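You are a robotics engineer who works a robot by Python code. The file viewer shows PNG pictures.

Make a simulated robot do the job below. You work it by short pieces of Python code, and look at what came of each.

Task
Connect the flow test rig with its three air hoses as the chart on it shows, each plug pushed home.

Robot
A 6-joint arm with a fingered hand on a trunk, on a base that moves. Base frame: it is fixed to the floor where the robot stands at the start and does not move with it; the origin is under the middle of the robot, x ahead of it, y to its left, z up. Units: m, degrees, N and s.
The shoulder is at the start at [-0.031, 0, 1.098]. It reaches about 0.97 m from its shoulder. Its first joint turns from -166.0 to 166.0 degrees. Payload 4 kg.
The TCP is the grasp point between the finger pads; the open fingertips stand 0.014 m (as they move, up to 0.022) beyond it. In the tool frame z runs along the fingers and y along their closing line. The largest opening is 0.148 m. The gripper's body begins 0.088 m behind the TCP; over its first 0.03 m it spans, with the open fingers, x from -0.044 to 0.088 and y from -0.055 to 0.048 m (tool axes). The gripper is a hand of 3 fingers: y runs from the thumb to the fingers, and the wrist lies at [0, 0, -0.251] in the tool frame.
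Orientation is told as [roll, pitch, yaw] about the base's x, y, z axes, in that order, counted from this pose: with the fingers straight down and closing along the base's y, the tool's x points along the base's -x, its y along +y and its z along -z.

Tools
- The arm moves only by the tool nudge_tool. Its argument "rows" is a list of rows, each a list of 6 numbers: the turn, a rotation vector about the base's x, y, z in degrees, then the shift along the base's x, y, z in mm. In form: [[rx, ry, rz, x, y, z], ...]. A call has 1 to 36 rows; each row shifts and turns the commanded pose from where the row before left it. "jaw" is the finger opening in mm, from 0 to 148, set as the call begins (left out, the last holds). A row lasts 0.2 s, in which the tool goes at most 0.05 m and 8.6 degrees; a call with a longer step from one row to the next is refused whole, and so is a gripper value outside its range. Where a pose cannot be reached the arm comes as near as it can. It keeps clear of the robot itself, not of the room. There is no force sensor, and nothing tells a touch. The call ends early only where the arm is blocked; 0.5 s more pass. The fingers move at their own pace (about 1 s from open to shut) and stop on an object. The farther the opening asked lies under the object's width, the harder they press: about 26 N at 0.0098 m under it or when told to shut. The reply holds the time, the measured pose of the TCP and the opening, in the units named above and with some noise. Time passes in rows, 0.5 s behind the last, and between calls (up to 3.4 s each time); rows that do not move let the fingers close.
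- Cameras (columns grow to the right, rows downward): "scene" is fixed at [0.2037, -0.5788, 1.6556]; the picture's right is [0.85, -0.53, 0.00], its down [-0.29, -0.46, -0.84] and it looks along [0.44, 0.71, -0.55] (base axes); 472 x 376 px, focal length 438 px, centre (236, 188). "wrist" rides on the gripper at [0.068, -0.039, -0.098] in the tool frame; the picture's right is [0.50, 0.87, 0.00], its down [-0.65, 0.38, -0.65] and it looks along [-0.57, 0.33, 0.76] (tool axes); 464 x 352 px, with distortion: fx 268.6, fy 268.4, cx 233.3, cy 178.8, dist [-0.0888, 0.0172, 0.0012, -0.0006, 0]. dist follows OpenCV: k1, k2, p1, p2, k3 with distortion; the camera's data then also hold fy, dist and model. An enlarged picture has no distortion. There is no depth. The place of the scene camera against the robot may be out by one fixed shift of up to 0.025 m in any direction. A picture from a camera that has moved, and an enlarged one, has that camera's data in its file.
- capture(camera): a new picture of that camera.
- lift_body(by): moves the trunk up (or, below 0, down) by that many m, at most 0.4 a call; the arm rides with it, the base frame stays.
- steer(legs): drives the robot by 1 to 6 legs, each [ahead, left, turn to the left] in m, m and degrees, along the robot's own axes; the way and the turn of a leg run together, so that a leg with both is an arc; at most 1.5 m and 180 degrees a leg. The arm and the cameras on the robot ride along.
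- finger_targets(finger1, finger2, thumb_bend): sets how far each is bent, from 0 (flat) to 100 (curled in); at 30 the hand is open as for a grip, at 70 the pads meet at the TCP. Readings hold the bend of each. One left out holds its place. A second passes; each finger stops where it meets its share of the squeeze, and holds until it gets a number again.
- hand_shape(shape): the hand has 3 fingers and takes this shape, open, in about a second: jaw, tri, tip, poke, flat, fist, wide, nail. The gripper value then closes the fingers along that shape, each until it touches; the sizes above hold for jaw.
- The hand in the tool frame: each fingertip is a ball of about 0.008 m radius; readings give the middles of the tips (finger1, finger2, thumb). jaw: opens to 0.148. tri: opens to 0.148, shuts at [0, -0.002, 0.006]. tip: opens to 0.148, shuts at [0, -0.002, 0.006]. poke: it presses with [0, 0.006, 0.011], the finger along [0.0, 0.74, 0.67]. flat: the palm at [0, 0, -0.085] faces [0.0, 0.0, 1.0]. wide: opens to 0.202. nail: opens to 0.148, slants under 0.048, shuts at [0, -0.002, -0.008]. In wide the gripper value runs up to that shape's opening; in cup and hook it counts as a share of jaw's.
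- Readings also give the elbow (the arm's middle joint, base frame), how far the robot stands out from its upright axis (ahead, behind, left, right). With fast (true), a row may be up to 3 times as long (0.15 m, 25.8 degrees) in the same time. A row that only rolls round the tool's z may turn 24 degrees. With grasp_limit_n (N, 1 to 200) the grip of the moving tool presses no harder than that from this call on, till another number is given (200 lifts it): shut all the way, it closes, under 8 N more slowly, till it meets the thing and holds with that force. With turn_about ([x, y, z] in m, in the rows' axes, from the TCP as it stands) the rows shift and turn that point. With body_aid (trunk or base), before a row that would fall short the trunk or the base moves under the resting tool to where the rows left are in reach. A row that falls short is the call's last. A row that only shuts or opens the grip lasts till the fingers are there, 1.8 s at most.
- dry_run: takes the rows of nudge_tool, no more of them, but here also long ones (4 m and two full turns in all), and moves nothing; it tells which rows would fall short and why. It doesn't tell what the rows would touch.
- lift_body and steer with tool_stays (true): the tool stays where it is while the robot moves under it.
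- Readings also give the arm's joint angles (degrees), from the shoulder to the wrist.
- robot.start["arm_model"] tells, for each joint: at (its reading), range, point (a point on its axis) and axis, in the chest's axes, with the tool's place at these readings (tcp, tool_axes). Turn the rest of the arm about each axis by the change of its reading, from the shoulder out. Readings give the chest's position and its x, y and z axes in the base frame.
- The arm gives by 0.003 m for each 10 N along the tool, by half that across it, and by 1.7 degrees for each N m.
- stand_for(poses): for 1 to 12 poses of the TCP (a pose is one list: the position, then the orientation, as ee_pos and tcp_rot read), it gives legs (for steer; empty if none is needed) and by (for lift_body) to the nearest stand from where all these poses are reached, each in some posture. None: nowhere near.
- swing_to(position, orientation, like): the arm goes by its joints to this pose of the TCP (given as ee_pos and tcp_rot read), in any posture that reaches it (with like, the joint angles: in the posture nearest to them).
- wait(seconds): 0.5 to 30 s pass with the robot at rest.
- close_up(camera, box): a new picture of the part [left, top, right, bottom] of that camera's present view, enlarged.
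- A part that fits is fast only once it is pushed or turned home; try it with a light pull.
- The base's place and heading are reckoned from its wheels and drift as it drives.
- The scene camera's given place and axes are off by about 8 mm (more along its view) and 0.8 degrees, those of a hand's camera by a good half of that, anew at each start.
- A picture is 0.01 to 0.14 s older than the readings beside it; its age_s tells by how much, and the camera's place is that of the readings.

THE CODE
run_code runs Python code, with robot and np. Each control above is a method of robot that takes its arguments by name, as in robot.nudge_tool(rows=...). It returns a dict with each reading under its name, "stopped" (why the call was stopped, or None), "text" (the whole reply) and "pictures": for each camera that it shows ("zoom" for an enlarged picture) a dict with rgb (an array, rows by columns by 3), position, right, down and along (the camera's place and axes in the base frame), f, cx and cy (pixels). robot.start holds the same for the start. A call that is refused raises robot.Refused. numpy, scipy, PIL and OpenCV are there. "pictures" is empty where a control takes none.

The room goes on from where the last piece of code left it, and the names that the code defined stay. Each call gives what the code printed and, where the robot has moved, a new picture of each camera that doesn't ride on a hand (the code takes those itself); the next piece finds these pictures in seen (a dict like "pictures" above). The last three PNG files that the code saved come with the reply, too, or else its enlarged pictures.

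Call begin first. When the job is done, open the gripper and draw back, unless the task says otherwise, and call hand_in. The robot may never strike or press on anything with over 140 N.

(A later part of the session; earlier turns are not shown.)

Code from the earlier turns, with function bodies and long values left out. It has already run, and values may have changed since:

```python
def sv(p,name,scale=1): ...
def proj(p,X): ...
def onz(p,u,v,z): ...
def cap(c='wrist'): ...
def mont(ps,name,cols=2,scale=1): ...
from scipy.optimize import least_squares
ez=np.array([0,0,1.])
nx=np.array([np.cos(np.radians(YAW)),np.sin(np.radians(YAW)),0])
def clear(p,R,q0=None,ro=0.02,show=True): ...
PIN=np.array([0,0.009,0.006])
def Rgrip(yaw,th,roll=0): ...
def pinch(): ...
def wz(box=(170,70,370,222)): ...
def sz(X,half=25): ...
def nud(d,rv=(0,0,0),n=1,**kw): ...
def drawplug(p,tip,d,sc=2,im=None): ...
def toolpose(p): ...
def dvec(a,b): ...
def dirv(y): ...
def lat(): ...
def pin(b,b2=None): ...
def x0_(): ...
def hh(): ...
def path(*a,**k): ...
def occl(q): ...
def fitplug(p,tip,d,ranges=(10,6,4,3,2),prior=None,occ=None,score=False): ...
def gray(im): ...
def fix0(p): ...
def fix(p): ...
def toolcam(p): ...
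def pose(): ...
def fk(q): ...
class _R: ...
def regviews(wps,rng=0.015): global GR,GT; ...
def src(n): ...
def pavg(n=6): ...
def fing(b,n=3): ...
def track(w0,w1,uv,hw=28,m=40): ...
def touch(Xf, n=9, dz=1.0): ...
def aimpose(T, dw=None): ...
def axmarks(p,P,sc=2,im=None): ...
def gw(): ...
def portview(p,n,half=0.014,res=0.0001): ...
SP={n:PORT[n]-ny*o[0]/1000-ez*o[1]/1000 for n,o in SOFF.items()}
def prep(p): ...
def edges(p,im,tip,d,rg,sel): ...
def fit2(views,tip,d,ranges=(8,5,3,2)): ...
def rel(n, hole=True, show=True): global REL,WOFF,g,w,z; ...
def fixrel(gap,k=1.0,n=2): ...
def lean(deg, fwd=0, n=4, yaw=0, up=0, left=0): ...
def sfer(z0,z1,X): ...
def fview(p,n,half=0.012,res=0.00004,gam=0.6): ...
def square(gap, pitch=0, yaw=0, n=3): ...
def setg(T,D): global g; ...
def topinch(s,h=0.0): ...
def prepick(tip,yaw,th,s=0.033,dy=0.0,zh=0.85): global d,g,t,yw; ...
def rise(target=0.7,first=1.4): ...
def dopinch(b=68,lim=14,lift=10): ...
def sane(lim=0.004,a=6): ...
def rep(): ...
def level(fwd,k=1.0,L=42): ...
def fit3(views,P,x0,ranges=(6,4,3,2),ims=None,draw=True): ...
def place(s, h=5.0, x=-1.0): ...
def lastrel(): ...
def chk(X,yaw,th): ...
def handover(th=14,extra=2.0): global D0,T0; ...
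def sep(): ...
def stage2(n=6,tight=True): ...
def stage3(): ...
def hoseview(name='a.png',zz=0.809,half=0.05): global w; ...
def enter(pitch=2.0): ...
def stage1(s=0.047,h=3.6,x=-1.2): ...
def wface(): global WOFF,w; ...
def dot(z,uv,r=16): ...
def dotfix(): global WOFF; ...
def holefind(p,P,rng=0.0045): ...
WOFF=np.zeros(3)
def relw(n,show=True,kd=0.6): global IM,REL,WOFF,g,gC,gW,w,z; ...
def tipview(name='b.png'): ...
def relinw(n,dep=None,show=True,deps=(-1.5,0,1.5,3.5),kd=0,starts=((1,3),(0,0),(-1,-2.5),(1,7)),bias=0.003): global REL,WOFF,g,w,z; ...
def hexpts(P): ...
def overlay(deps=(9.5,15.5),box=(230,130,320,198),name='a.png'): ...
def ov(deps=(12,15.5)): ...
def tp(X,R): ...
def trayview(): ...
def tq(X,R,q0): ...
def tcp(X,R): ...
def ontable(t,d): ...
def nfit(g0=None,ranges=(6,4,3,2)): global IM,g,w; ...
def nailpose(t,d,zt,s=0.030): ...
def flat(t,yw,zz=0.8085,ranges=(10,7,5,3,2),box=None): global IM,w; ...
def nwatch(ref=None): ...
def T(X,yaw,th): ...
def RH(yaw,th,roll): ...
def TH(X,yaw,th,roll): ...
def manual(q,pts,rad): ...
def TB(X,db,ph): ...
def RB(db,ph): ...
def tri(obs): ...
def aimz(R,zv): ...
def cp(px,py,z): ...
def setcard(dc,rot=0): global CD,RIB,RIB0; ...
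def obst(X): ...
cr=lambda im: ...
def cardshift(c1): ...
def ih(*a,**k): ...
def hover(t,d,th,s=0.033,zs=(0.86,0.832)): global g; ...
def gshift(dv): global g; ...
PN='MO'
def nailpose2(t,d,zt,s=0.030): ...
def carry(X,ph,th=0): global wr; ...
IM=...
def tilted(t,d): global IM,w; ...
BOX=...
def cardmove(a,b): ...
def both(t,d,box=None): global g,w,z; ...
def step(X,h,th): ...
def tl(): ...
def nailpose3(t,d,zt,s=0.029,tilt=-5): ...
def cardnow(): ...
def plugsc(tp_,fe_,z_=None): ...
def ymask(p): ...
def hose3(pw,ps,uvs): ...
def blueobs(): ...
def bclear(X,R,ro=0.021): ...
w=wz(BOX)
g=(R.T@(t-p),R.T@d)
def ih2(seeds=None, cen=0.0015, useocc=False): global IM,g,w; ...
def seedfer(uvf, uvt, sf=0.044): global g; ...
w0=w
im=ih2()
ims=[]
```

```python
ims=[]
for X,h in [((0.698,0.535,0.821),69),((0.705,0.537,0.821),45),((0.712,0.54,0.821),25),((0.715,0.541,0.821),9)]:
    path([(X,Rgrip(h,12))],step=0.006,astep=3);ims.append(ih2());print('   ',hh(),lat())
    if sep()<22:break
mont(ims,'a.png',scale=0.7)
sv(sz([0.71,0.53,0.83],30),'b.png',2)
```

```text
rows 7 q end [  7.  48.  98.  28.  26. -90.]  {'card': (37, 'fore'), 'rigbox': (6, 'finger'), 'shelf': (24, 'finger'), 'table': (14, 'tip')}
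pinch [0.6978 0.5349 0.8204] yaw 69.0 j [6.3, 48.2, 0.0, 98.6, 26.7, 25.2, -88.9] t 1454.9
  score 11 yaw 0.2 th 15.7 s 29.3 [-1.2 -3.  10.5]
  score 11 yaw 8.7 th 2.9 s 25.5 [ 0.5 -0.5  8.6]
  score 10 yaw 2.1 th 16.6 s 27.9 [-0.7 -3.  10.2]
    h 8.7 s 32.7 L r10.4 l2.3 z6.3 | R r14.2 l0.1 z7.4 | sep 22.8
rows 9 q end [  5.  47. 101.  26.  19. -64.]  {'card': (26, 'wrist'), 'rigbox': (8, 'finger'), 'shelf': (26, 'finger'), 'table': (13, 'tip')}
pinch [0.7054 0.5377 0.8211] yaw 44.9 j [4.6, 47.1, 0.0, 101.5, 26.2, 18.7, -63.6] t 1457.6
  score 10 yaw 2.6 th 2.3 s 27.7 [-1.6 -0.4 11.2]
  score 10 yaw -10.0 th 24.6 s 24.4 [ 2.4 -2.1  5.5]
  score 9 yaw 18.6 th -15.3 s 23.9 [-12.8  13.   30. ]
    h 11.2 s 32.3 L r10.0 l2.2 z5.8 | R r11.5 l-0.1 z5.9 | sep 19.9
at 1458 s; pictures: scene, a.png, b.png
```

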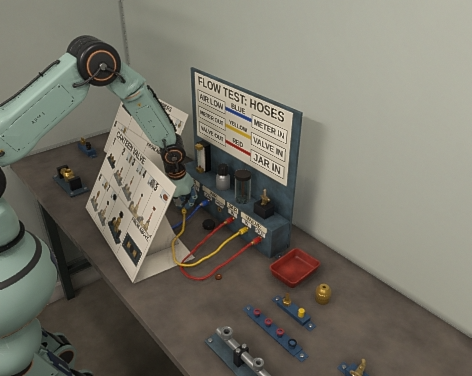

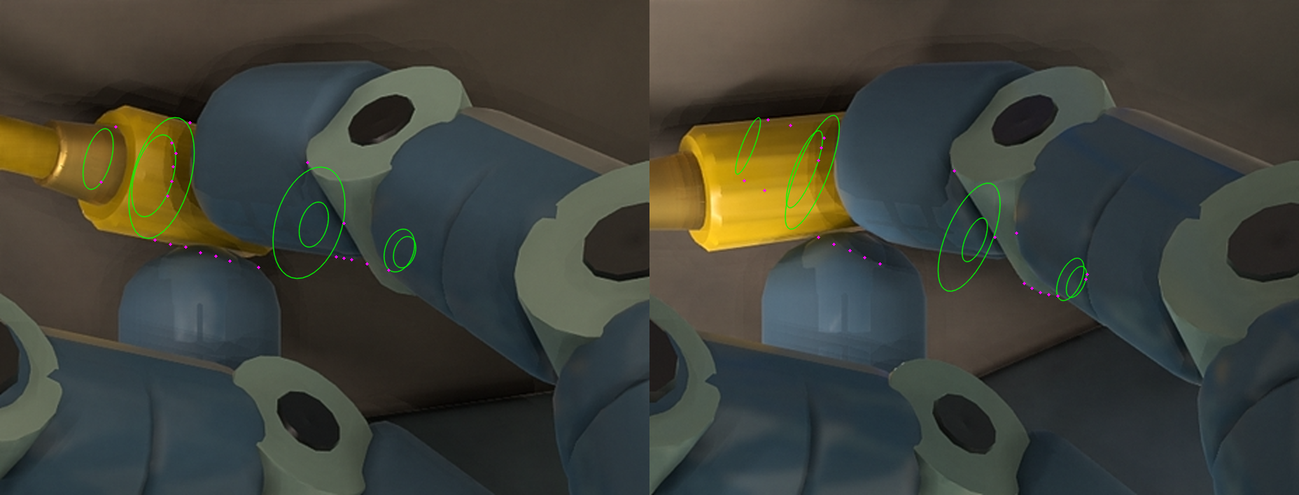

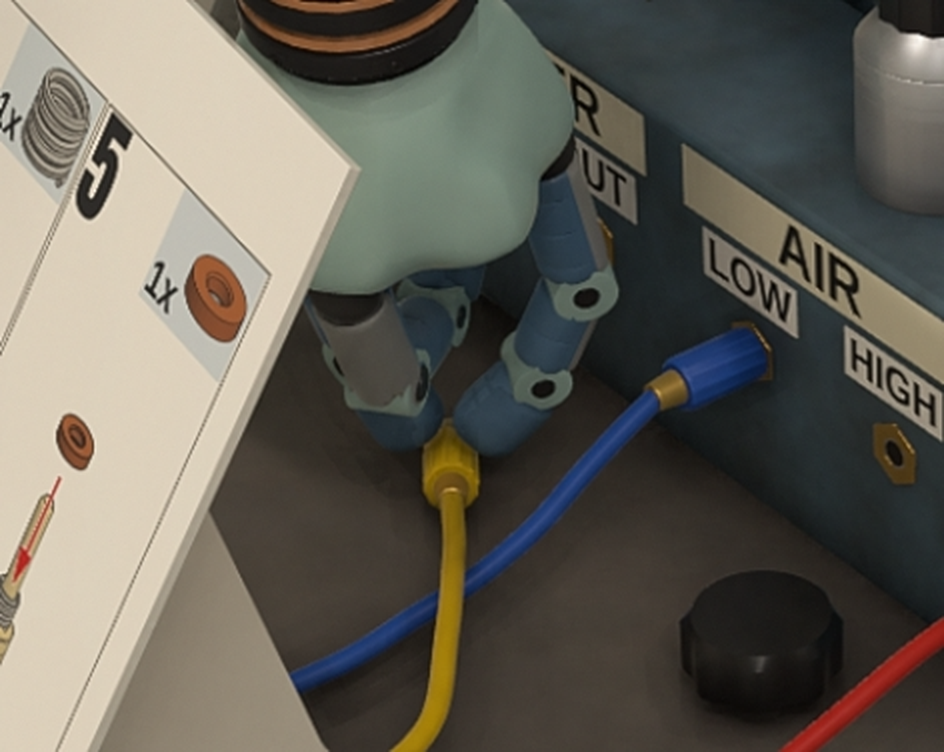

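```python
w=wz((150,70,350,222));z=sz([0.70,0.52,0.815],16)
sv(w,'a.png',2);sv(z,'b.png',2)
```

```text
at 1458 s; pictures: a.png, b.png
```

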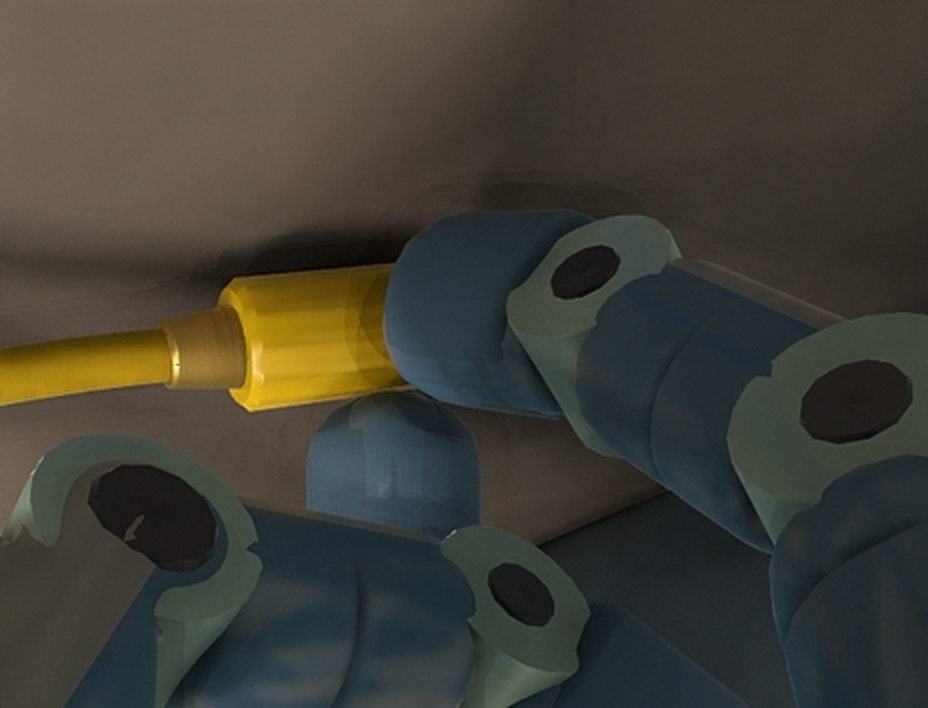

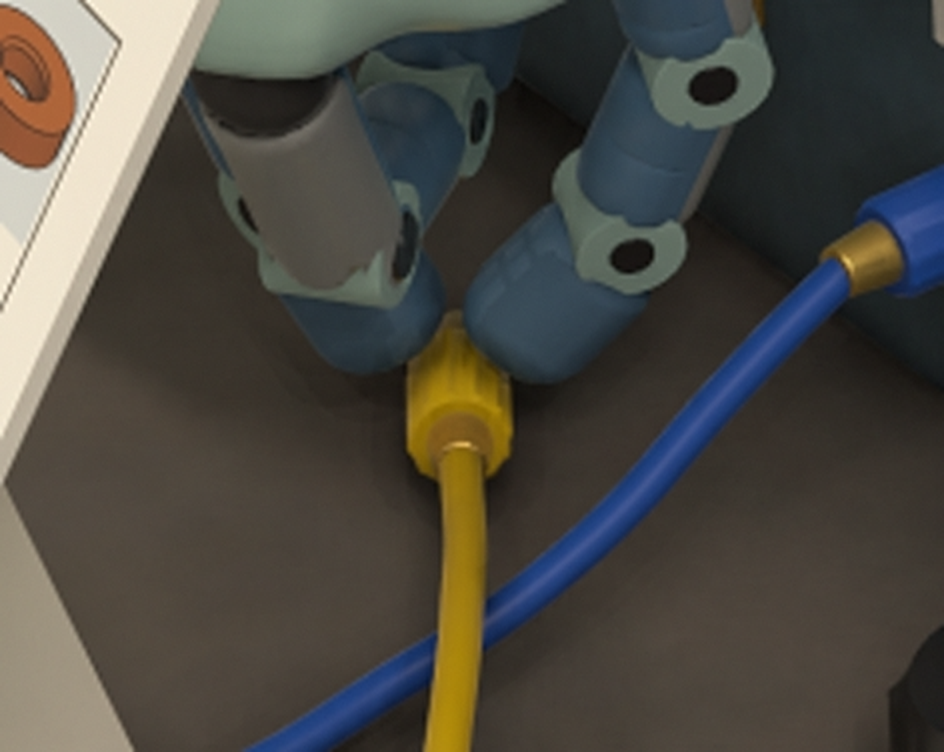

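```python
F=tri([(w,(168/2,357/2)),(z,(461/2,448/2))]);S_=tri([(w,(240/2,345/2)),(z,(460/2,425/2))]);print(F,S_)
print(onz(z,455/2,318/2,0.805),pinch())
d_=S_-F;print(np.degrees(np.arctan2(d_[1],d_[0])))
hose3(w,z,[(20,375),(100,362)])
selw=lambda X,N,tag,uv:uv[:,0]<190
sels=lambda X,N,tag,uv:uv[:,1]>170
d0=dirv(68);d0[2]=-0.2;d0/=np.linalg.norm(d0)
t,d,ims,sc=fit2([(w,selw),(z,sels)],F+0.048*d0,d0);print(t,d,sc,np.degrees(np.arctan2(d[1],d[0])),np.degrees(np.arcsin(d[2])),t-0.048*d)
mont(ims,'a.png',scale=0.75)
```

```text
[0.6927 0.5092 0.8116] [0.696  0.5166 0.8095]
[0.7099 0.5467 0.805 ] [0.7054 0.5377 0.8211]
66.27259555919245
(20, 375) [0.6842 0.4962 0.8174] 1.0
(100, 362) [0.6876 0.5034 0.815 ] 1.0
[0.7114 0.5525 0.8013] [ 0.3774  0.9086 -0.1791] 36.95723994155091 67.44239965503232 -10.316181731858281 [0.6933 0.5089 0.8099]
at 1458 s; pictures: a.png
```

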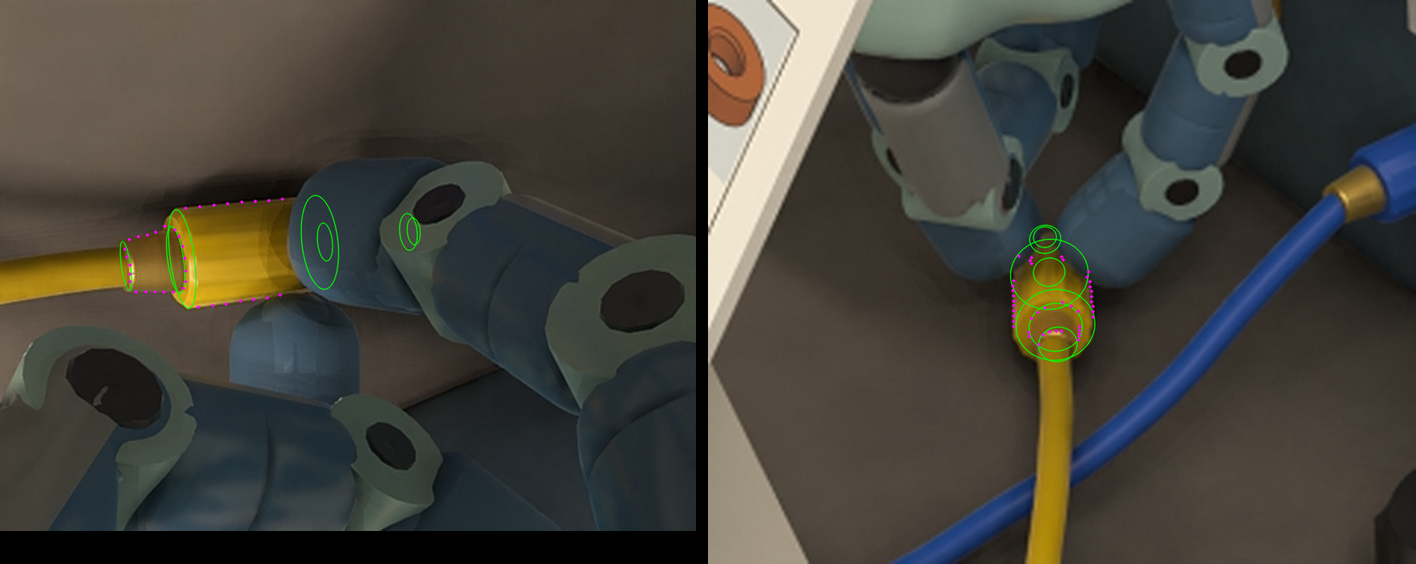

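```python
z0_=z
nud([0,0,5],n=2);z=sz([0.70,0.52,0.815],16);w=wz((150,70,350,222));print(pinch(),lat())
mont([z0_,z,w],'a.png',cols=3);cardnow()
```

```text
[0.7041 0.537  0.8259] L r10.0 l2.2 z5.8 | R r11.5 l-0.1 z5.9 | sep 19.9
card moved [array([-12.3,  -7. ]), array([-10.6,  -3.4])]
at 1458 s; pictures: scene, a.png
```

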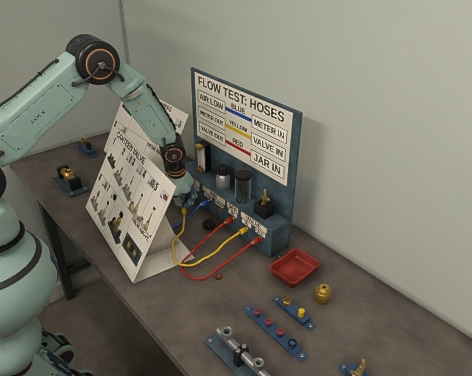

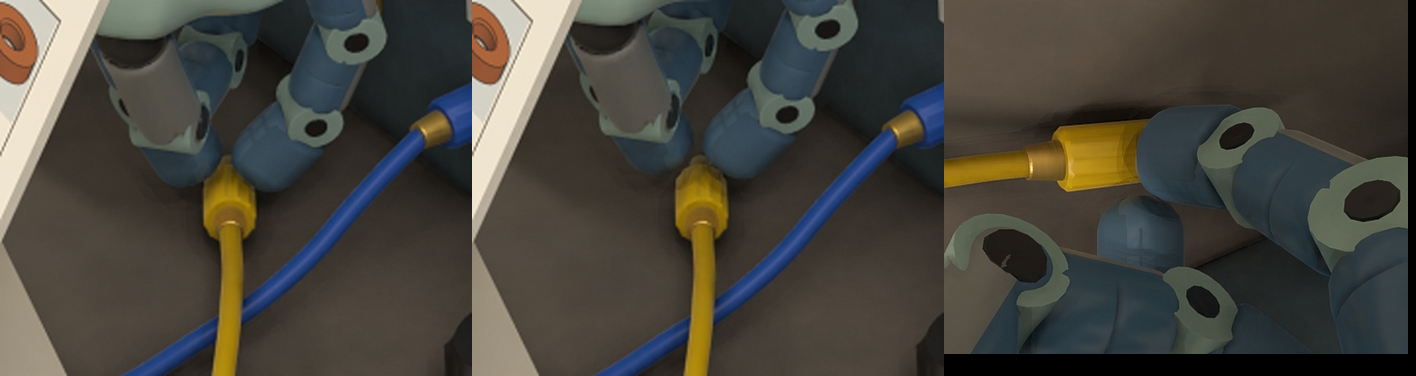

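```python
X=t-0.032*d;X[2]=0.811;print(X)
for h in (50,58,67,75):
  for th_,ro in ((4,0),(8,0),(12,0),(8,-4)):
    print(h,th_,ro,(np.array(bclear(X,Rgrip(h,th_,ro)))*1e3).round(0),end=' ');clear(X-Rgrip(h,th_,ro)@PIN,Rgrip(h,th_,ro),ro=0.021)
```

```text
[0.6993 0.5234 0.811 ]
50 4 0 [11. 18. 10.] q [  4.  49.  96.   7.  26. -50.] ok {'card': (39, 'fore'), 'rigbox': (10, 'finger'), 'shelf': (28, 'finger'), 'table': (4, 'tip')}
50 8 0 [ 9. 15. 13.] q [  5.  49.  99.  17.  22. -60.] ok {'card': (31, 'fore'), 'rigbox': (13, 'finger'), 'shelf': (31, 'finger'), 'table': (4, 'tip')}
50 12 0 [ 8. 13. 15.] q [  7.  48. 102.  30.  19. -74.] ok {'card': (22, 'fore'), 'rigbox': (15, 'finger'), 'shelf': (33, 'finger'), 'table': (4, 'tip')}
50 8 -4 [13. 17. 15.] q [  4.  48. 102.  11.  17. -54.] ok {'card': (23, 'fore'), 'rigbox': (15, 'finger'), 'shelf': (33, 'finger'), 'table': (2, 'tip')}
58 4 0 [16. 20.  7.] q [  4.  50.  96.   8.  27. -59.] ok {'card': (41, 'fore'), 'rigbox': (7, 'finger'), 'shelf': (25, 'finger'), 'table': (4, 'tip')}
58 8 0 [14. 17. 10.] q [  6.  49.  98.  18.  24. -69.] ok {'card': (34, 'fore'), 'rigbox': (10, 'finger'), 'shelf': (28, 'finger'), 'table': (4, 'tip')}
58 12 0 [12. 15. 12.] q [  7.  49. 100.  30.  22. -82.] ok {'card': (25, 'fore'), 'rigbox': (12, 'finger'), 'shelf': (30, 'finger'), 'table': (4, 'tip')}
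58 8 -4 [18. 19. 12.] q [  4.  48. 101.  14.  18. -66.] ok {'card': (25, 'fore'), 'rigbox': (12, 'finger'), 'shelf': (30, 'finger'), 'table': (2, 'tip')}
67 4 0 [23. 16.  5.] q [  4.  50.  95.   8.  28. -68.] ok {'card': (44, 'fore'), 'rigbox': (5, 'finger'), 'shelf': (23, 'finger'), 'table': (4, 'tip')}
67 8 0 [20. 13.  7.] q [  6.  50.  97.  18.  26. -79.] ok {'card': (37, 'fore'), 'rigbox': (7, 'finger'), 'shelf': (25, 'finger'), 'table': (4, 'tip')}
67 12 0 [18. 11.  8.] q [  8.  49.  98.  29.  25. -90.] ok {'card': (31, 'fore'), 'rigbox': (8, 'finger'), 'shelf': (26, 'finger'), 'table': (4, 'tip')}
67 8 -4 [23. 15. 10.] q [  5.  48. 100.  17.  20. -78.] ok {'card': (27, 'fore'), 'rigbox': (10, 'finger'), 'shelf': (28, 'finger'), 'table': (2, 'tip')}
75 4 0 [29. 13.  4.] q [  5.  50.  94.   9.  29. -77.] ok {'card': (46, 'fore'), 'rigbox': (4, 'finger'), 'shelf': (22, 'finger'), 'table': (4, 'tip')}
75 8 0 [26. 10.  5.] q [  6.  50.  95.  18.  28. -87.] ok {'card': (41, 'fore'), 'rigbox': (5, 'finger'), 'shelf': (23, 'finger'), 'table': (4, 'tip')}
75 12 0 [24.  7.  6.] q [  8.  50.  96.  28.  27. -97.] ok {'card': (36, 'fore'), 'rib': (55, 'cam'), 'rigbox': (6, 'finger'), 'shelf': (24, 'finger'), 'table': (4, 'tip')}
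75 8 -4 [28. 12.  8.] q [  6.  49.  99.  19.  22. -88.] ok {'card': (30, 'fore'), 'rigbox': (8, 'finger'), 'shelf': (26, 'finger'), 'table': (2, 'tip')}
at 1458 s; pictures: none, as the robot has not moved
```

```python
pin(63.5)
X=t-0.032*d
path([((X[0],X[1],0.829),Rgrip(61,7))],step=0.006,astep=3)
w=wz((150,70,350,222));z=sz([0.70,0.52,0.815],16)
q=toolcam(w);occ=occl(q)
def selw(X,N,tag,uv):
    ii=np.clip(np.round(uv).astype(int),0,[463,351]);return (occ[ii[:,1],ii[:,0]]==0)
sels=lambda X,N,tag,uv:uv[:,1]>170
t,d,ims,sc=fit2([(w,selw),(z,sels)],t,d);print(t,d,sc,np.degrees(np.arctan2(d[1],d[0])),np.degrees(np.arcsin(d[2])),t-0.048*d)
p,R=toolpose(w);g=(R.T@(t-p),R.T@d);print(hh(),lat(),((g[0]-0.032*g[1]-PIN)*1e3).round(1))
mont(ims,'a.png',scale=0.75)
```

```text
pin 63.5 63.5 [63.0, 63.0, 100.0] L r20.9 l-0.8 z6.4 | R r20.7 l1.3 z5.5 | sep 35.0 1459.7
rows 6 q end [  5.  47.  98.  14.  27. -69.]  {'card': (35, 'wrist'), 'rigbox': (8, 'finger'), 'shelf': (26, 'finger'), 'table': (19, 'tip')}
pinch [0.7001 0.5226 0.8293] yaw 60.8 j [5.5, 47.1, 0.0, 97.6, 14.6, 27.0, -68.9] t 1461.4
[0.7122 0.5527 0.8025] [ 0.4001  0.906  -0.1382] 38.125889469949676 66.17178335001492 -7.9417353716414425 [0.693  0.5092 0.8091]
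h 22.8 s 32.8 L r20.9 l-0.8 z6.4 | R r20.7 l1.3 z5.5 | sep 35.0 [ 0.7 -3.  22.9]
at 1461 s; pictures: scene, a.png
```

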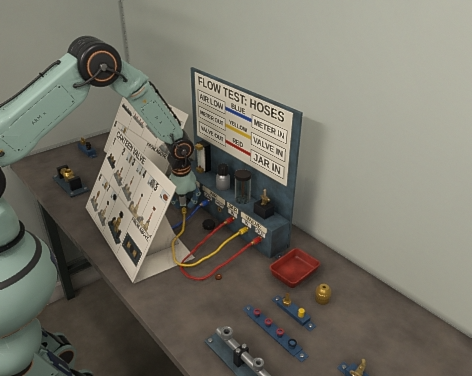

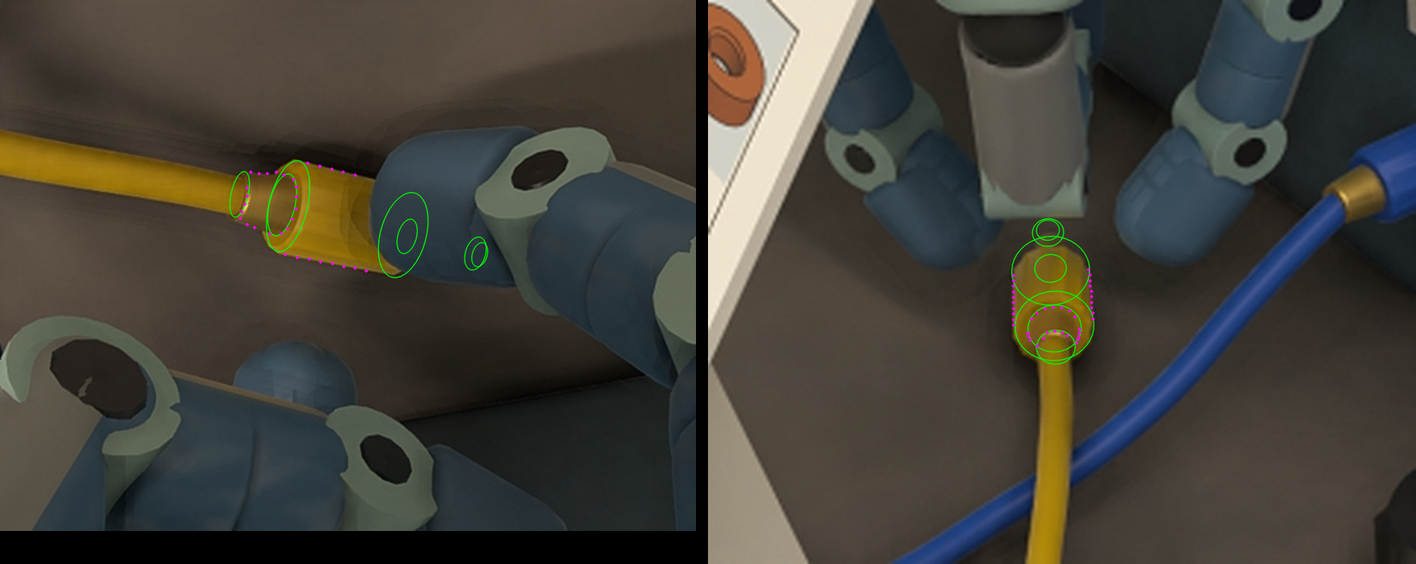

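```python
X=t-0.0325*d;p,R=toolpose(w);X0=p+R@PIN
nud(np.r_[(X-X0)[:2]*1e3,(0.8135-X0[2])*1e3],n=4);print(pinch())
lost=touch(t-0.044*d,n=6);print('lost',lost)
w=wz(BOX);z=sz([0.70,0.52,0.815],16);occ=occl(toolcam(w))
t,d,ims,sc=fit2([(w,selw),(z,sels)],t,d);print(t,d,sc,np.degrees(np.arctan2(d[1],d[0])),np.degrees(np.arcsin(d[2])),t-0.048*d)
p,R=toolpose(w);g=(R.T@(t-p),R.T@d);print(hh(),lat(),((g[0]-0.032*g[1]-PIN)*1e3).round(1))
mont(ims,'a.png',scale=0.75)
```

```text
[0.6985 0.5228 0.8131]
  step 0 moved 0.83 side 0.39 sc 0.99 [0.6992 0.5221 0.8113]
  step 1 moved 0.87 side 0.05 sc 0.97 [0.6995 0.5238 0.8111]
  step 2 moved 0.88 side -0.07 sc 0.98 [0.6997 0.5227 0.8119]
  step 3 moved 0.73 side -0.18 sc 0.97 [0.6998 0.5233 0.8098]
  step 4 moved 0.07 side -0.02 sc 0.99 [0.6999 0.5234 0.8097]
lost 1.6243775915664462
[0.7117 0.5526 0.8018] [ 0.3926  0.9004 -0.1874] 37.30194523107567 66.43911498880998 -10.800994563201009 [0.6929 0.5093 0.8107]
h 2.5 s 30.2 L r20.9 l-0.8 z6.4 | R r20.7 l1.3 z5.5 | sep 35.0 [ 0.8 -0.3  1.9]
at 1465 s; pictures: scene, a.png
```

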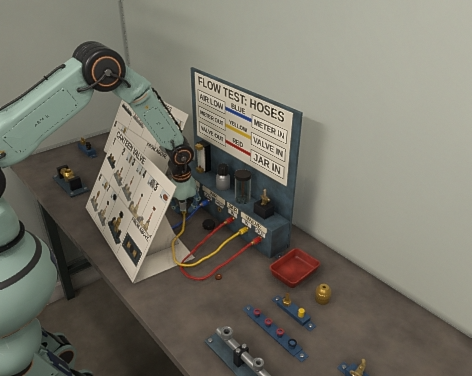

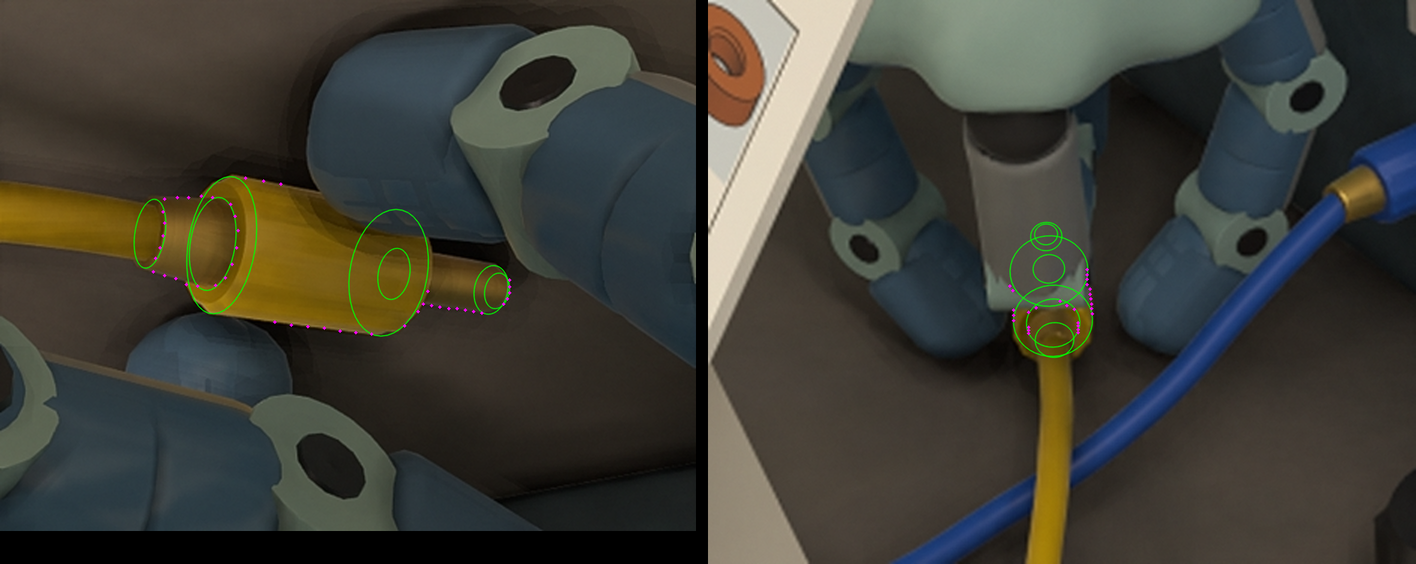

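```python
rise(target=0.8,first=1.8)
p,R=pose();gshift(R[:,0]*1.0-R[:,1]*1.0*np.array([1,1,0]))
pin(65.5);pin(68)
t0,d0=g;g=(t0-[0,0.003,0],dvec(np.radians(3),np.radians(17)))
im=ih2();print(hh(),lat(),pinch())
z=sz([0.70,0.52,0.815],16);p,R=toolpose(w);mont([im,drawplug(z,p+R@g[0],R@g[1])],'a.png',scale=0.75)
```

```text
risen 0.79
pin 65.5 65.5 [65.0, 65.0, 100.0] L r17.1 l-0.6 z7.3 | R r16.9 l0.1 z5.8 | sep 29.1 1467.2
pin 68 68 [66.0, 66.0, 100.0] L r13.6 l1.4 z8.1 | R r14.2 l-1.3 z7.6 | sep 25.4 1468.5
  score 32 yaw 4.3 th 14.6 s 30.7 [ 0.3 -0.9  3.2]
  score 31 yaw 4.2 th 14.8 s 30.6 [ 0.4 -0.9  3.2]
  score 31 yaw 4.4 th 14.6 s 30.6 [ 0.4 -0.9  3.2]
h 0.7 s 33.3 L r13.6 l1.4 z8.1 | R r14.2 l-1.3 z7.6 | sep 25.4 [0.6986 0.5236 0.8108]
at 1469 s; pictures: scene, a.png
```

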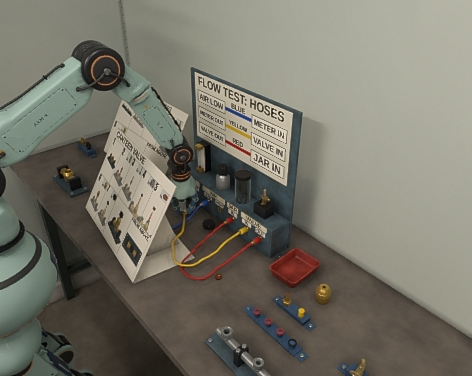

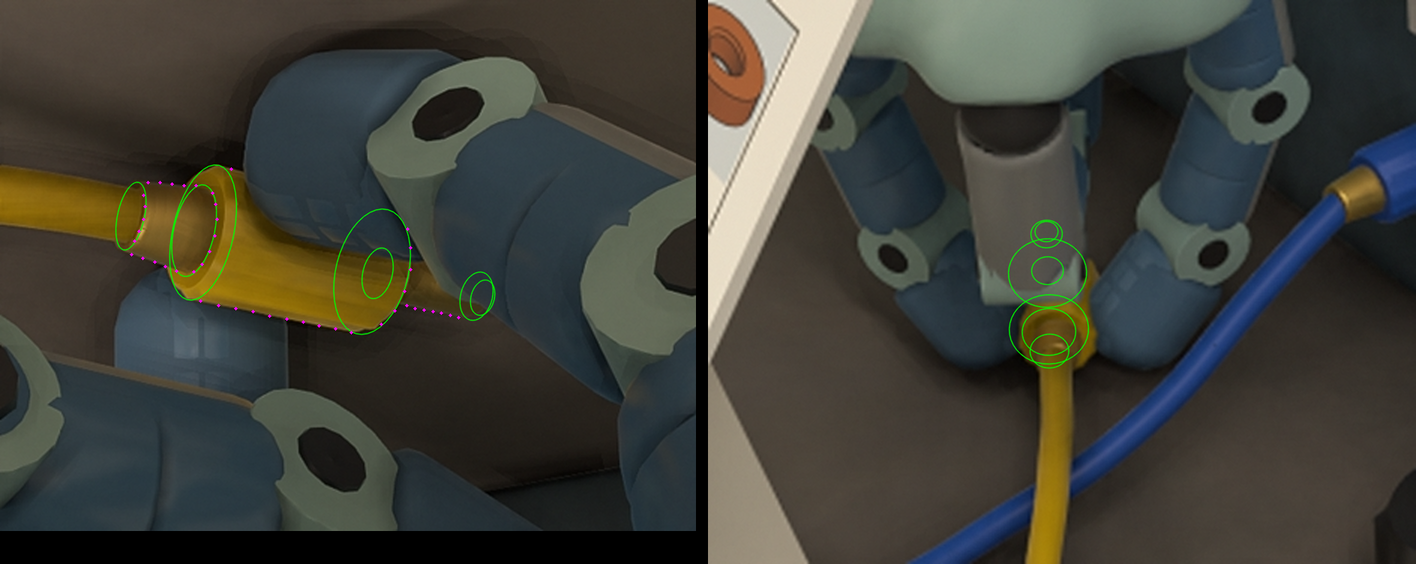

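```python
nud([-1,1,6],n=3);ims=[ih2()];print('   ',hh(),lat())
if sep()>24:
    path([((0.699,0.529,0.819),Rgrip(45,10))],step=0.005,astep=3);ims.append(ih2());print('   ',hh(),lat())
mont(ims,'a.png',scale=0.75)
```

```text
score 36 yaw 0.3 th 15.8 s 30.7 [ 0.  -0.8  2.7]
  score 36 yaw 0.3 th 15.8 s 30.7 [-0.  -0.8  2.7]
  score 36 yaw 0.3 th 15.8 s 30.7 [ 0.  -0.8  2.7]
    h 0.5 s 31.6 L r14.5 l-0.9 z8.3 | R r14.9 l-0.4 z7.6 | sep 25.2
rows 6 q end [  5.  47. 101.  21.  20. -59.]  {'card': (28, 'wrist'), 'rigbox': (13, 'finger'), 'shelf': (31, 'finger'), 'table': (10, 'tip')}
pinch [0.6985 0.5285 0.8196] yaw 45.4 j [5.1, 47.0, 0.0, 101.7, 21.8, 19.5, -60.4] t 1471.6
  score 36 yaw 2.8 th 15.6 s 31.1 [-0.6 -0.9  3.3]
  score 36 yaw 2.7 th 15.7 s 31.0 [-0.5 -0.9  3.2]
  score 36 yaw 2.7 th 15.7 s 31.0 [-0.5 -0.9  3.2]
    h 1.2 s 32.4 L r14.7 l-0.1 z7.4 | R r15.9 l-1.1 z8.1 | sep 27.0
at 1472 s; pictures: scene, a.png
```

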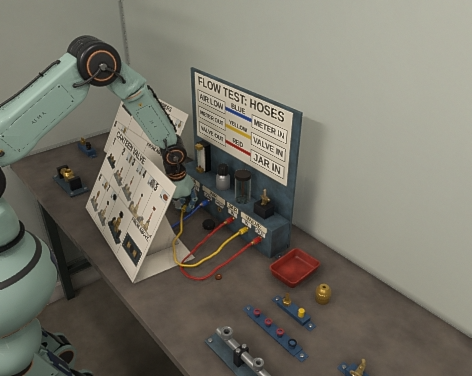

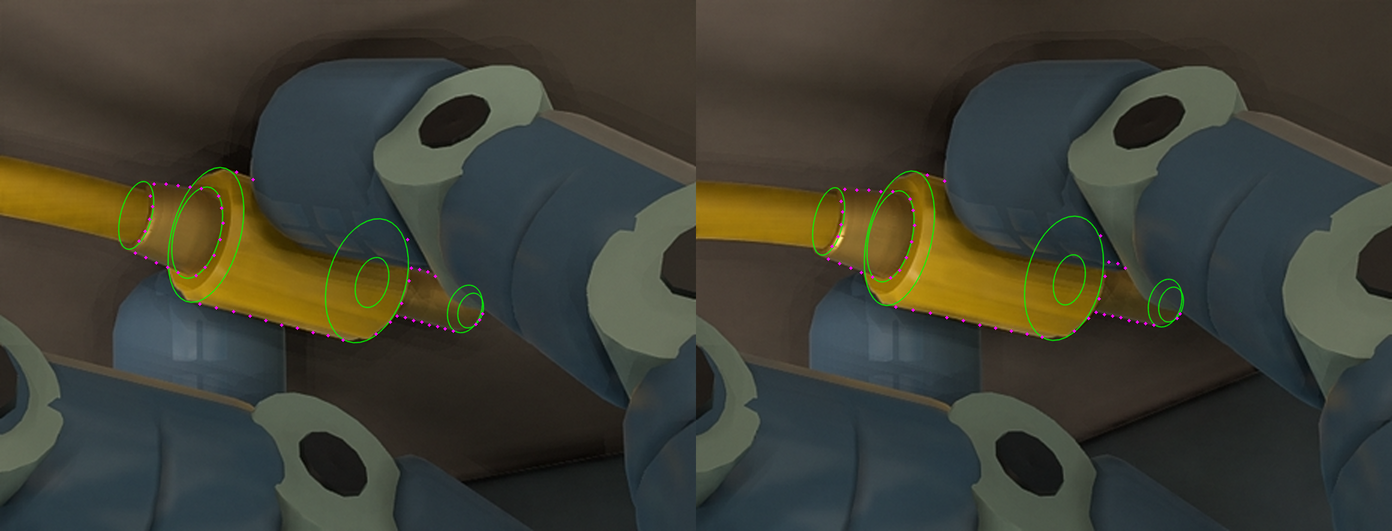

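```python
ims=[]
for X,h,th_ in [((0.705,0.535,0.821),27,12),((0.711,0.540,0.824),10,13)]:
    print((np.array(bclear(X,Rgrip(h,th_)))*1e3).round(0))
    path([(X,Rgrip(h,th_))],step=0.005,astep=3);ims.append(ih2());print('   ',hh(),lat())
    if sep()<23.5:break
mont(ims,'a.png',scale=0.75);sv(sz([0.71,0.53,0.83],30),'b.png',2);cardnow()
```

```text
[14. 16. 22.]
rows 7 q end [  3.  46. 104.  18.  14. -37.]  {'card': (19, 'wrist'), 'rigbox': (19, 'finger'), 'shelf': (37, 'finger'), 'table': (13, 'tip')}
pinch [0.7073 0.5343 0.8214] yaw 27.0 j [3.0, 46.3, 0.0, 103.5, 17.4, 14.2, -36.2] t 1474.5
  score 30 yaw 6.2 th 15.8 s 30.7 [-0.2 -0.8  2.8]
  score 30 yaw 6.2 th 15.8 s 30.7 [-0.2 -0.8  2.7]
  score 30 yaw 6.2 th 15.9 s 30.7 [-0.1 -0.8  2.7]
    h 0.7 s 32.1 L r14.7 l-0.1 z7.4 | R r15.9 l-1.1 z8.1 | sep 27.0
[12. 14. 27.]
rows 6 q end [  0.  46. 104.   1.  12.  -1.]  {'card': (20, 'wrist'), 'rib': (31, 'cam'), 'rigbox': (24, 'finger'), 'table': (15, 'tip')}
pinch [0.7083 0.5378 0.8241] yaw 9.5 j [0.3, 45.9, 0.0, 104.0, -1.1, 12.2, 1.4] t 1476.1
  score 29 yaw 11.9 th 14.4 s 31.1 [-0.9 -0.7  3.3]
  score 27 yaw 11.9 th 14.0 s 31.3 [-1.2 -0.7  3.7]
  score 27 yaw 11.9 th 14.6 s 31.0 [-0.8 -0.7  3.2]
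    h 1.0 s 32.3 L r12.7 l-0.6 z7.2 | R r16.3 l-0.1 z8.8 | sep 25.0
card moved [array([-12.3,  -7. ]), array([-10.6,  -3.4])]
at 1476 s; pictures: scene, a.png, b.png
```

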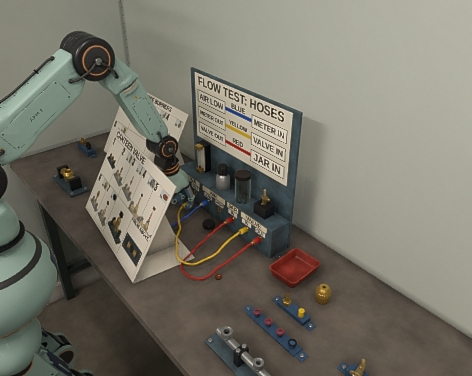

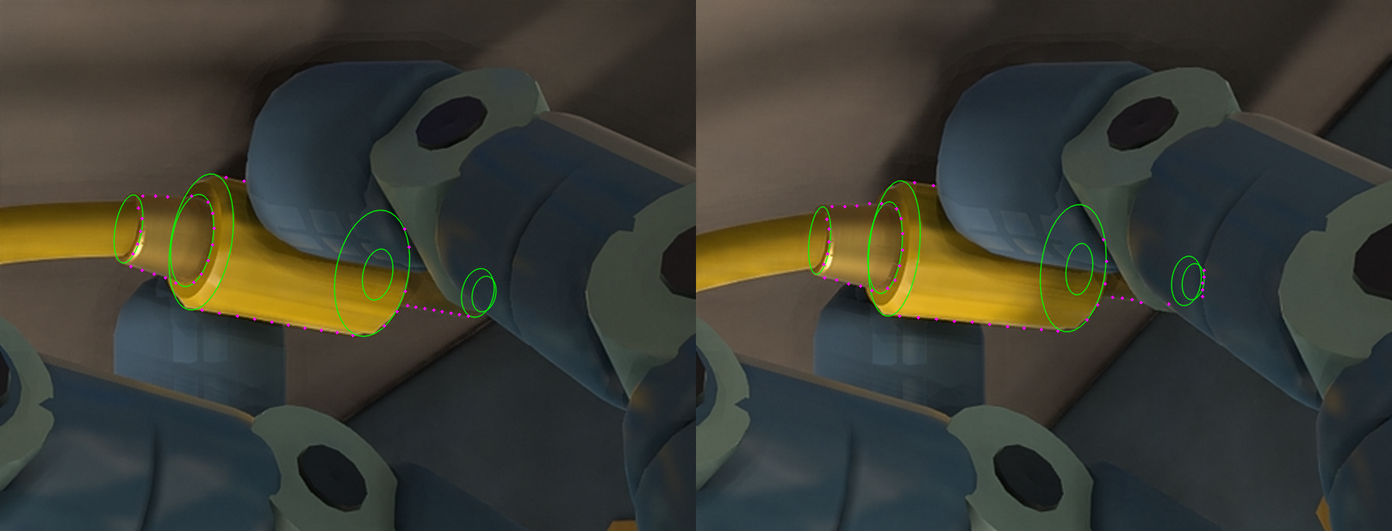

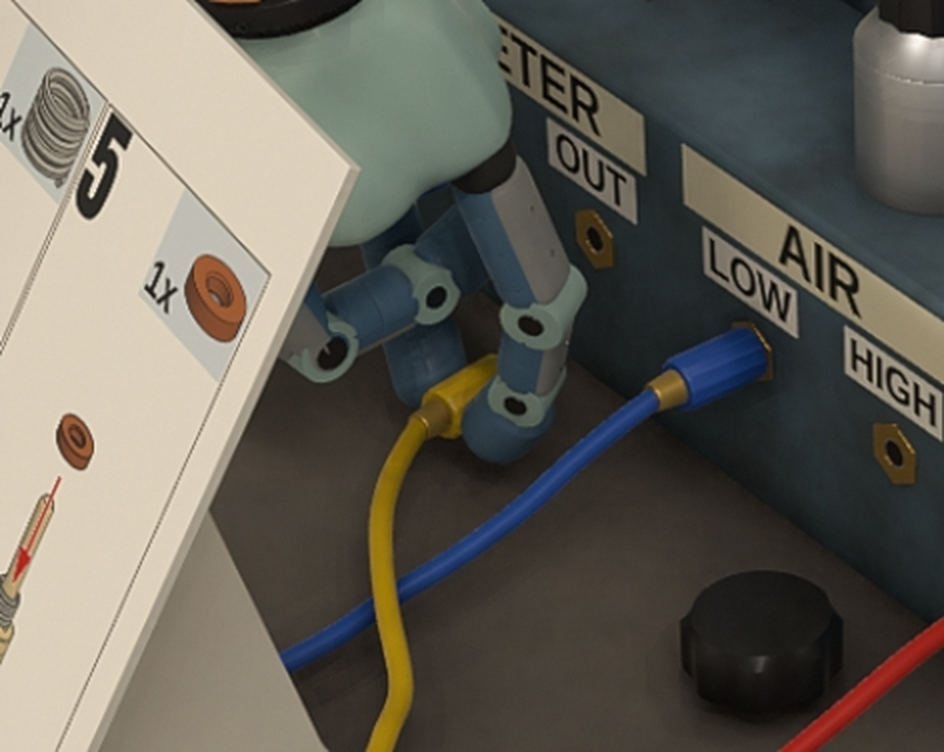

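```python
for gap in (0.014,0.0,-0.005):
    X,R,a=aimpose(SP[PN]-gap*nx,nx+0.0*ez);print(X.round(4),a.round(1),(np.array(bclear(X,R))*1e3).round(0),end=' ');clear(X-R@PIN,R,ro=0.016)
for h in (-8,0):
  for th_ in (14,17):
    R=Rgrip(h,th_);X=SP[PN]-0.04*nx;print(h,th_,(np.array(bclear(X,R))*1e3).round(0),end=' ');clear(X-R@PIN,R,ro=0.016)
print(WOFF)
```

```text
[0.7128 0.544  0.8498] [-2.8 14.7] [18. 21. 20.] q [ -2.  43. 105. -17.  13.  31.] ok {'card': (14, 'wrist'), 'rib': (39, 'cam'), 'rigbox': (22, 'finger'), 'shelf': (40, 'finger'), 'table': (42, 'tip')}
[0.7267 0.5462 0.8498] [-2.8 14.7] [17. 24.  6.] q [ -2.  44. 102. -15.  15.  29.] ok {'card': (27, 'wrist'), 'rib': (51, 'cam'), 'rigbox': (8, 'finger'), 'shelf': (26, 'finger'), 'table': (42, 'tip')}
[0.7316 0.5469 0.8498] [-2.8 14.7] [17. 27.  1.] q [ -2.  44. 101. -14.  16.  28.] ok {'card': (32, 'wrist'), 'rib': (56, 'cam'), 'rigbox': (3, 'finger'), 'shelf': (21, 'finger'), 'table': (42, 'tip')}
-8 14 [17. 22. 11.] q [ -2.  44. 103. -19.  16.  38.] ok {'card': (20, 'wrist'), 'rib': (50, 'cam'), 'rigbox': (12, 'finger'), 'shelf': (30, 'finger'), 'table': (39, 'tip')}
-8 17 [17. 22. 13.] q [ -3.  43. 106. -32.  12.  52.] ok {'card': (2, 'wrist'), 'rib': (44, 'cam'), 'rigbox': (15, 'finger'), 'shelf': (33, 'finger'), 'table': (39, 'tip')}
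0 14 [16. 20. 16.] q [ -1.  44. 104. -11.  14.  22.] ok {'card': (23, 'wrist'), 'rib': (41, 'cam'), 'rigbox': (18, 'finger'), 'shelf': (36, 'finger'), 'table': (39, 'tip')}
0 17 [16. 20. 19.] q [ -2.  43. 106. -21.   9.  32.] ok {'card': (5, 'wrist'), 'rib': (36, 'cam'), 'rigbox': (21, 'finger'), 'shelf': (39, 'finger'), 'table': (39, 'tip')}
[-0.0002 -0.0001 -0.0002]
at 1476 s; pictures: none, as the robot has not moved
```

```python
X,R,a=aimpose(SP[PN]-0.014*nx,nx)
path([(X,R)],step=0.005,astep=3);im=ih2();print(hh(),lat())
rel(PN)
```

```text
rows 6 q end [ -2.  43. 105. -17.  13.  31.]  {'card': (14, 'wrist'), 'rib': (32, 'cam'), 'rigbox': (20, 'finger'), 'shelf': (38, 'finger'), 'table': (30, 'tip')}
pinch [0.7129 0.5464 0.8498] yaw -2.5 j [-1.9, 42.8, 0.0, 104.9, -15.8, 13.5, 29.6] t 1477.7
  score 29 yaw 14.6 th 12.2 s 31.6 [-1.8 -0.5  4.5]
  score 28 yaw 13.3 th 13.7 s 31.4 [-1.8 -0.6  4.3]
  score 28 yaw 13.1 th 13.8 s 31.4 [-1.8 -0.7  4.3]
h 2.2 s 33.0 L r12.7 l-0.6 z7.2 | R r16.3 l-0.1 z8.8 | sep 25.0
tip [ 6.  38.3 17. ] yaw 14.5 th 12.2 from tip 31.5 axis-pin [-1.7 -0.5  4.3] score 23
hole score 0.19 WOFF [-0.2 -0.1 -0.2]
REL gap 11.7 left 0.1 up -1.5 yaw 1.9 pitch 1.0 score 37 h 3.6 s 33.4 L r12.7 l-0.6 z7.2 | R r16.3 l-0.1 z8.8 | sep 25.0
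at 1478 s; pictures: scene, a.png, b.png
```

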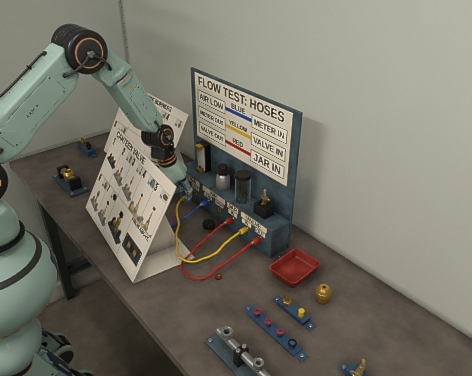

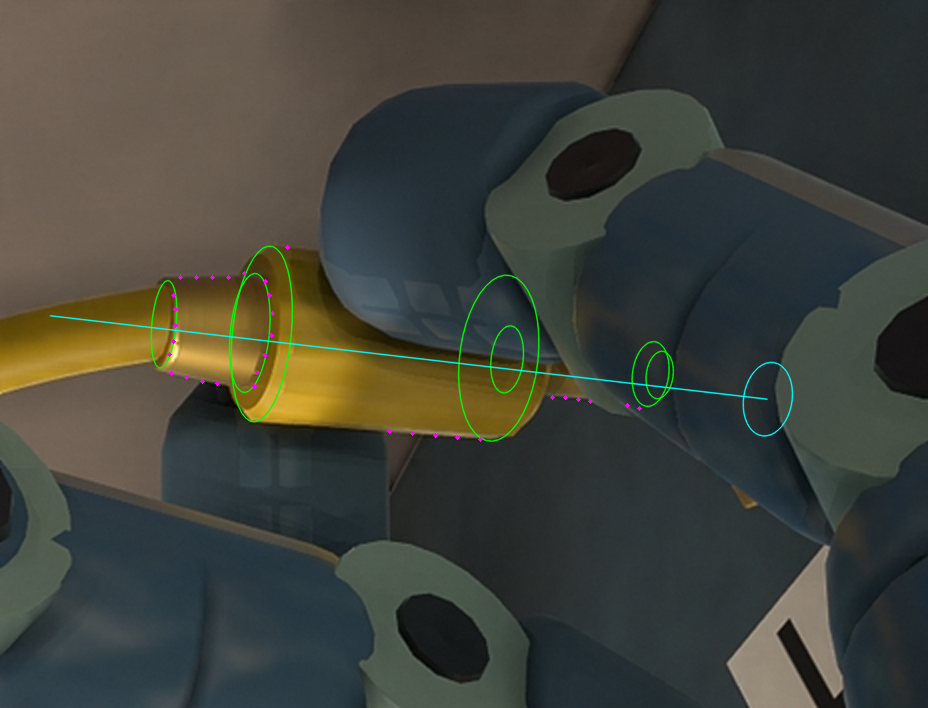

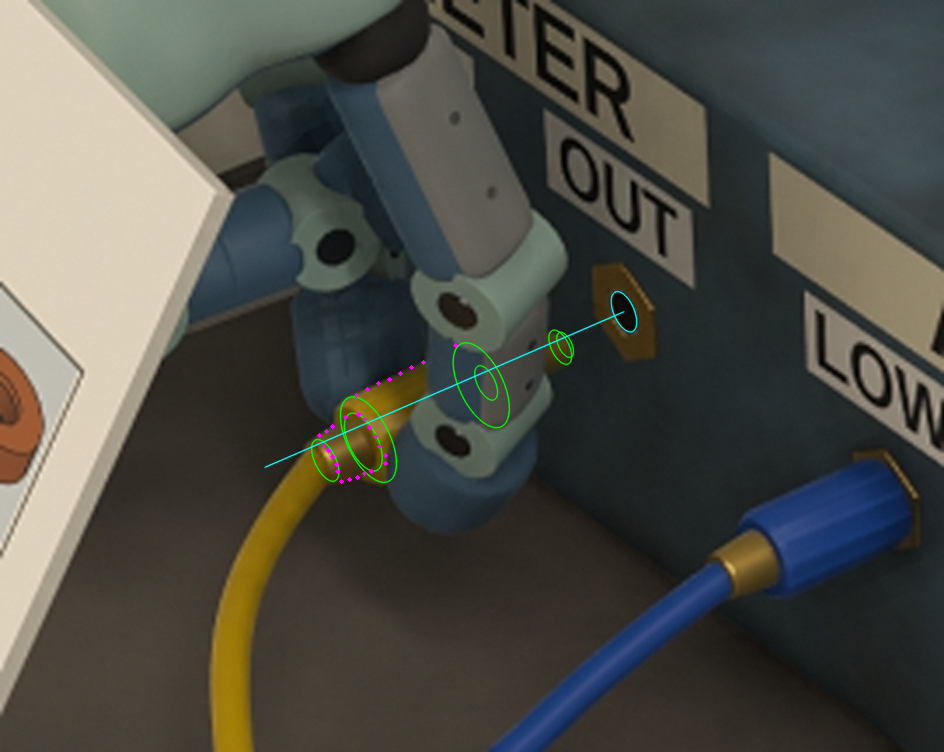

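```python
zt=sz(SP[PN]-0.012*nx,8)
im=np.clip(np.asarray(zt['rgb']).astype(float)*1.8,0,255).astype('uint8');zb=dict(zt);zb['rgb']=im
sv({'rgb':axmarks(zb,SP[PN],im=drawplug(zb,REL['t'],REL['d']))},'a.png')
f=fix(cap());sv(f,'b.png',2)
```

```text
at 1478 s; pictures: a.png, b.png
```

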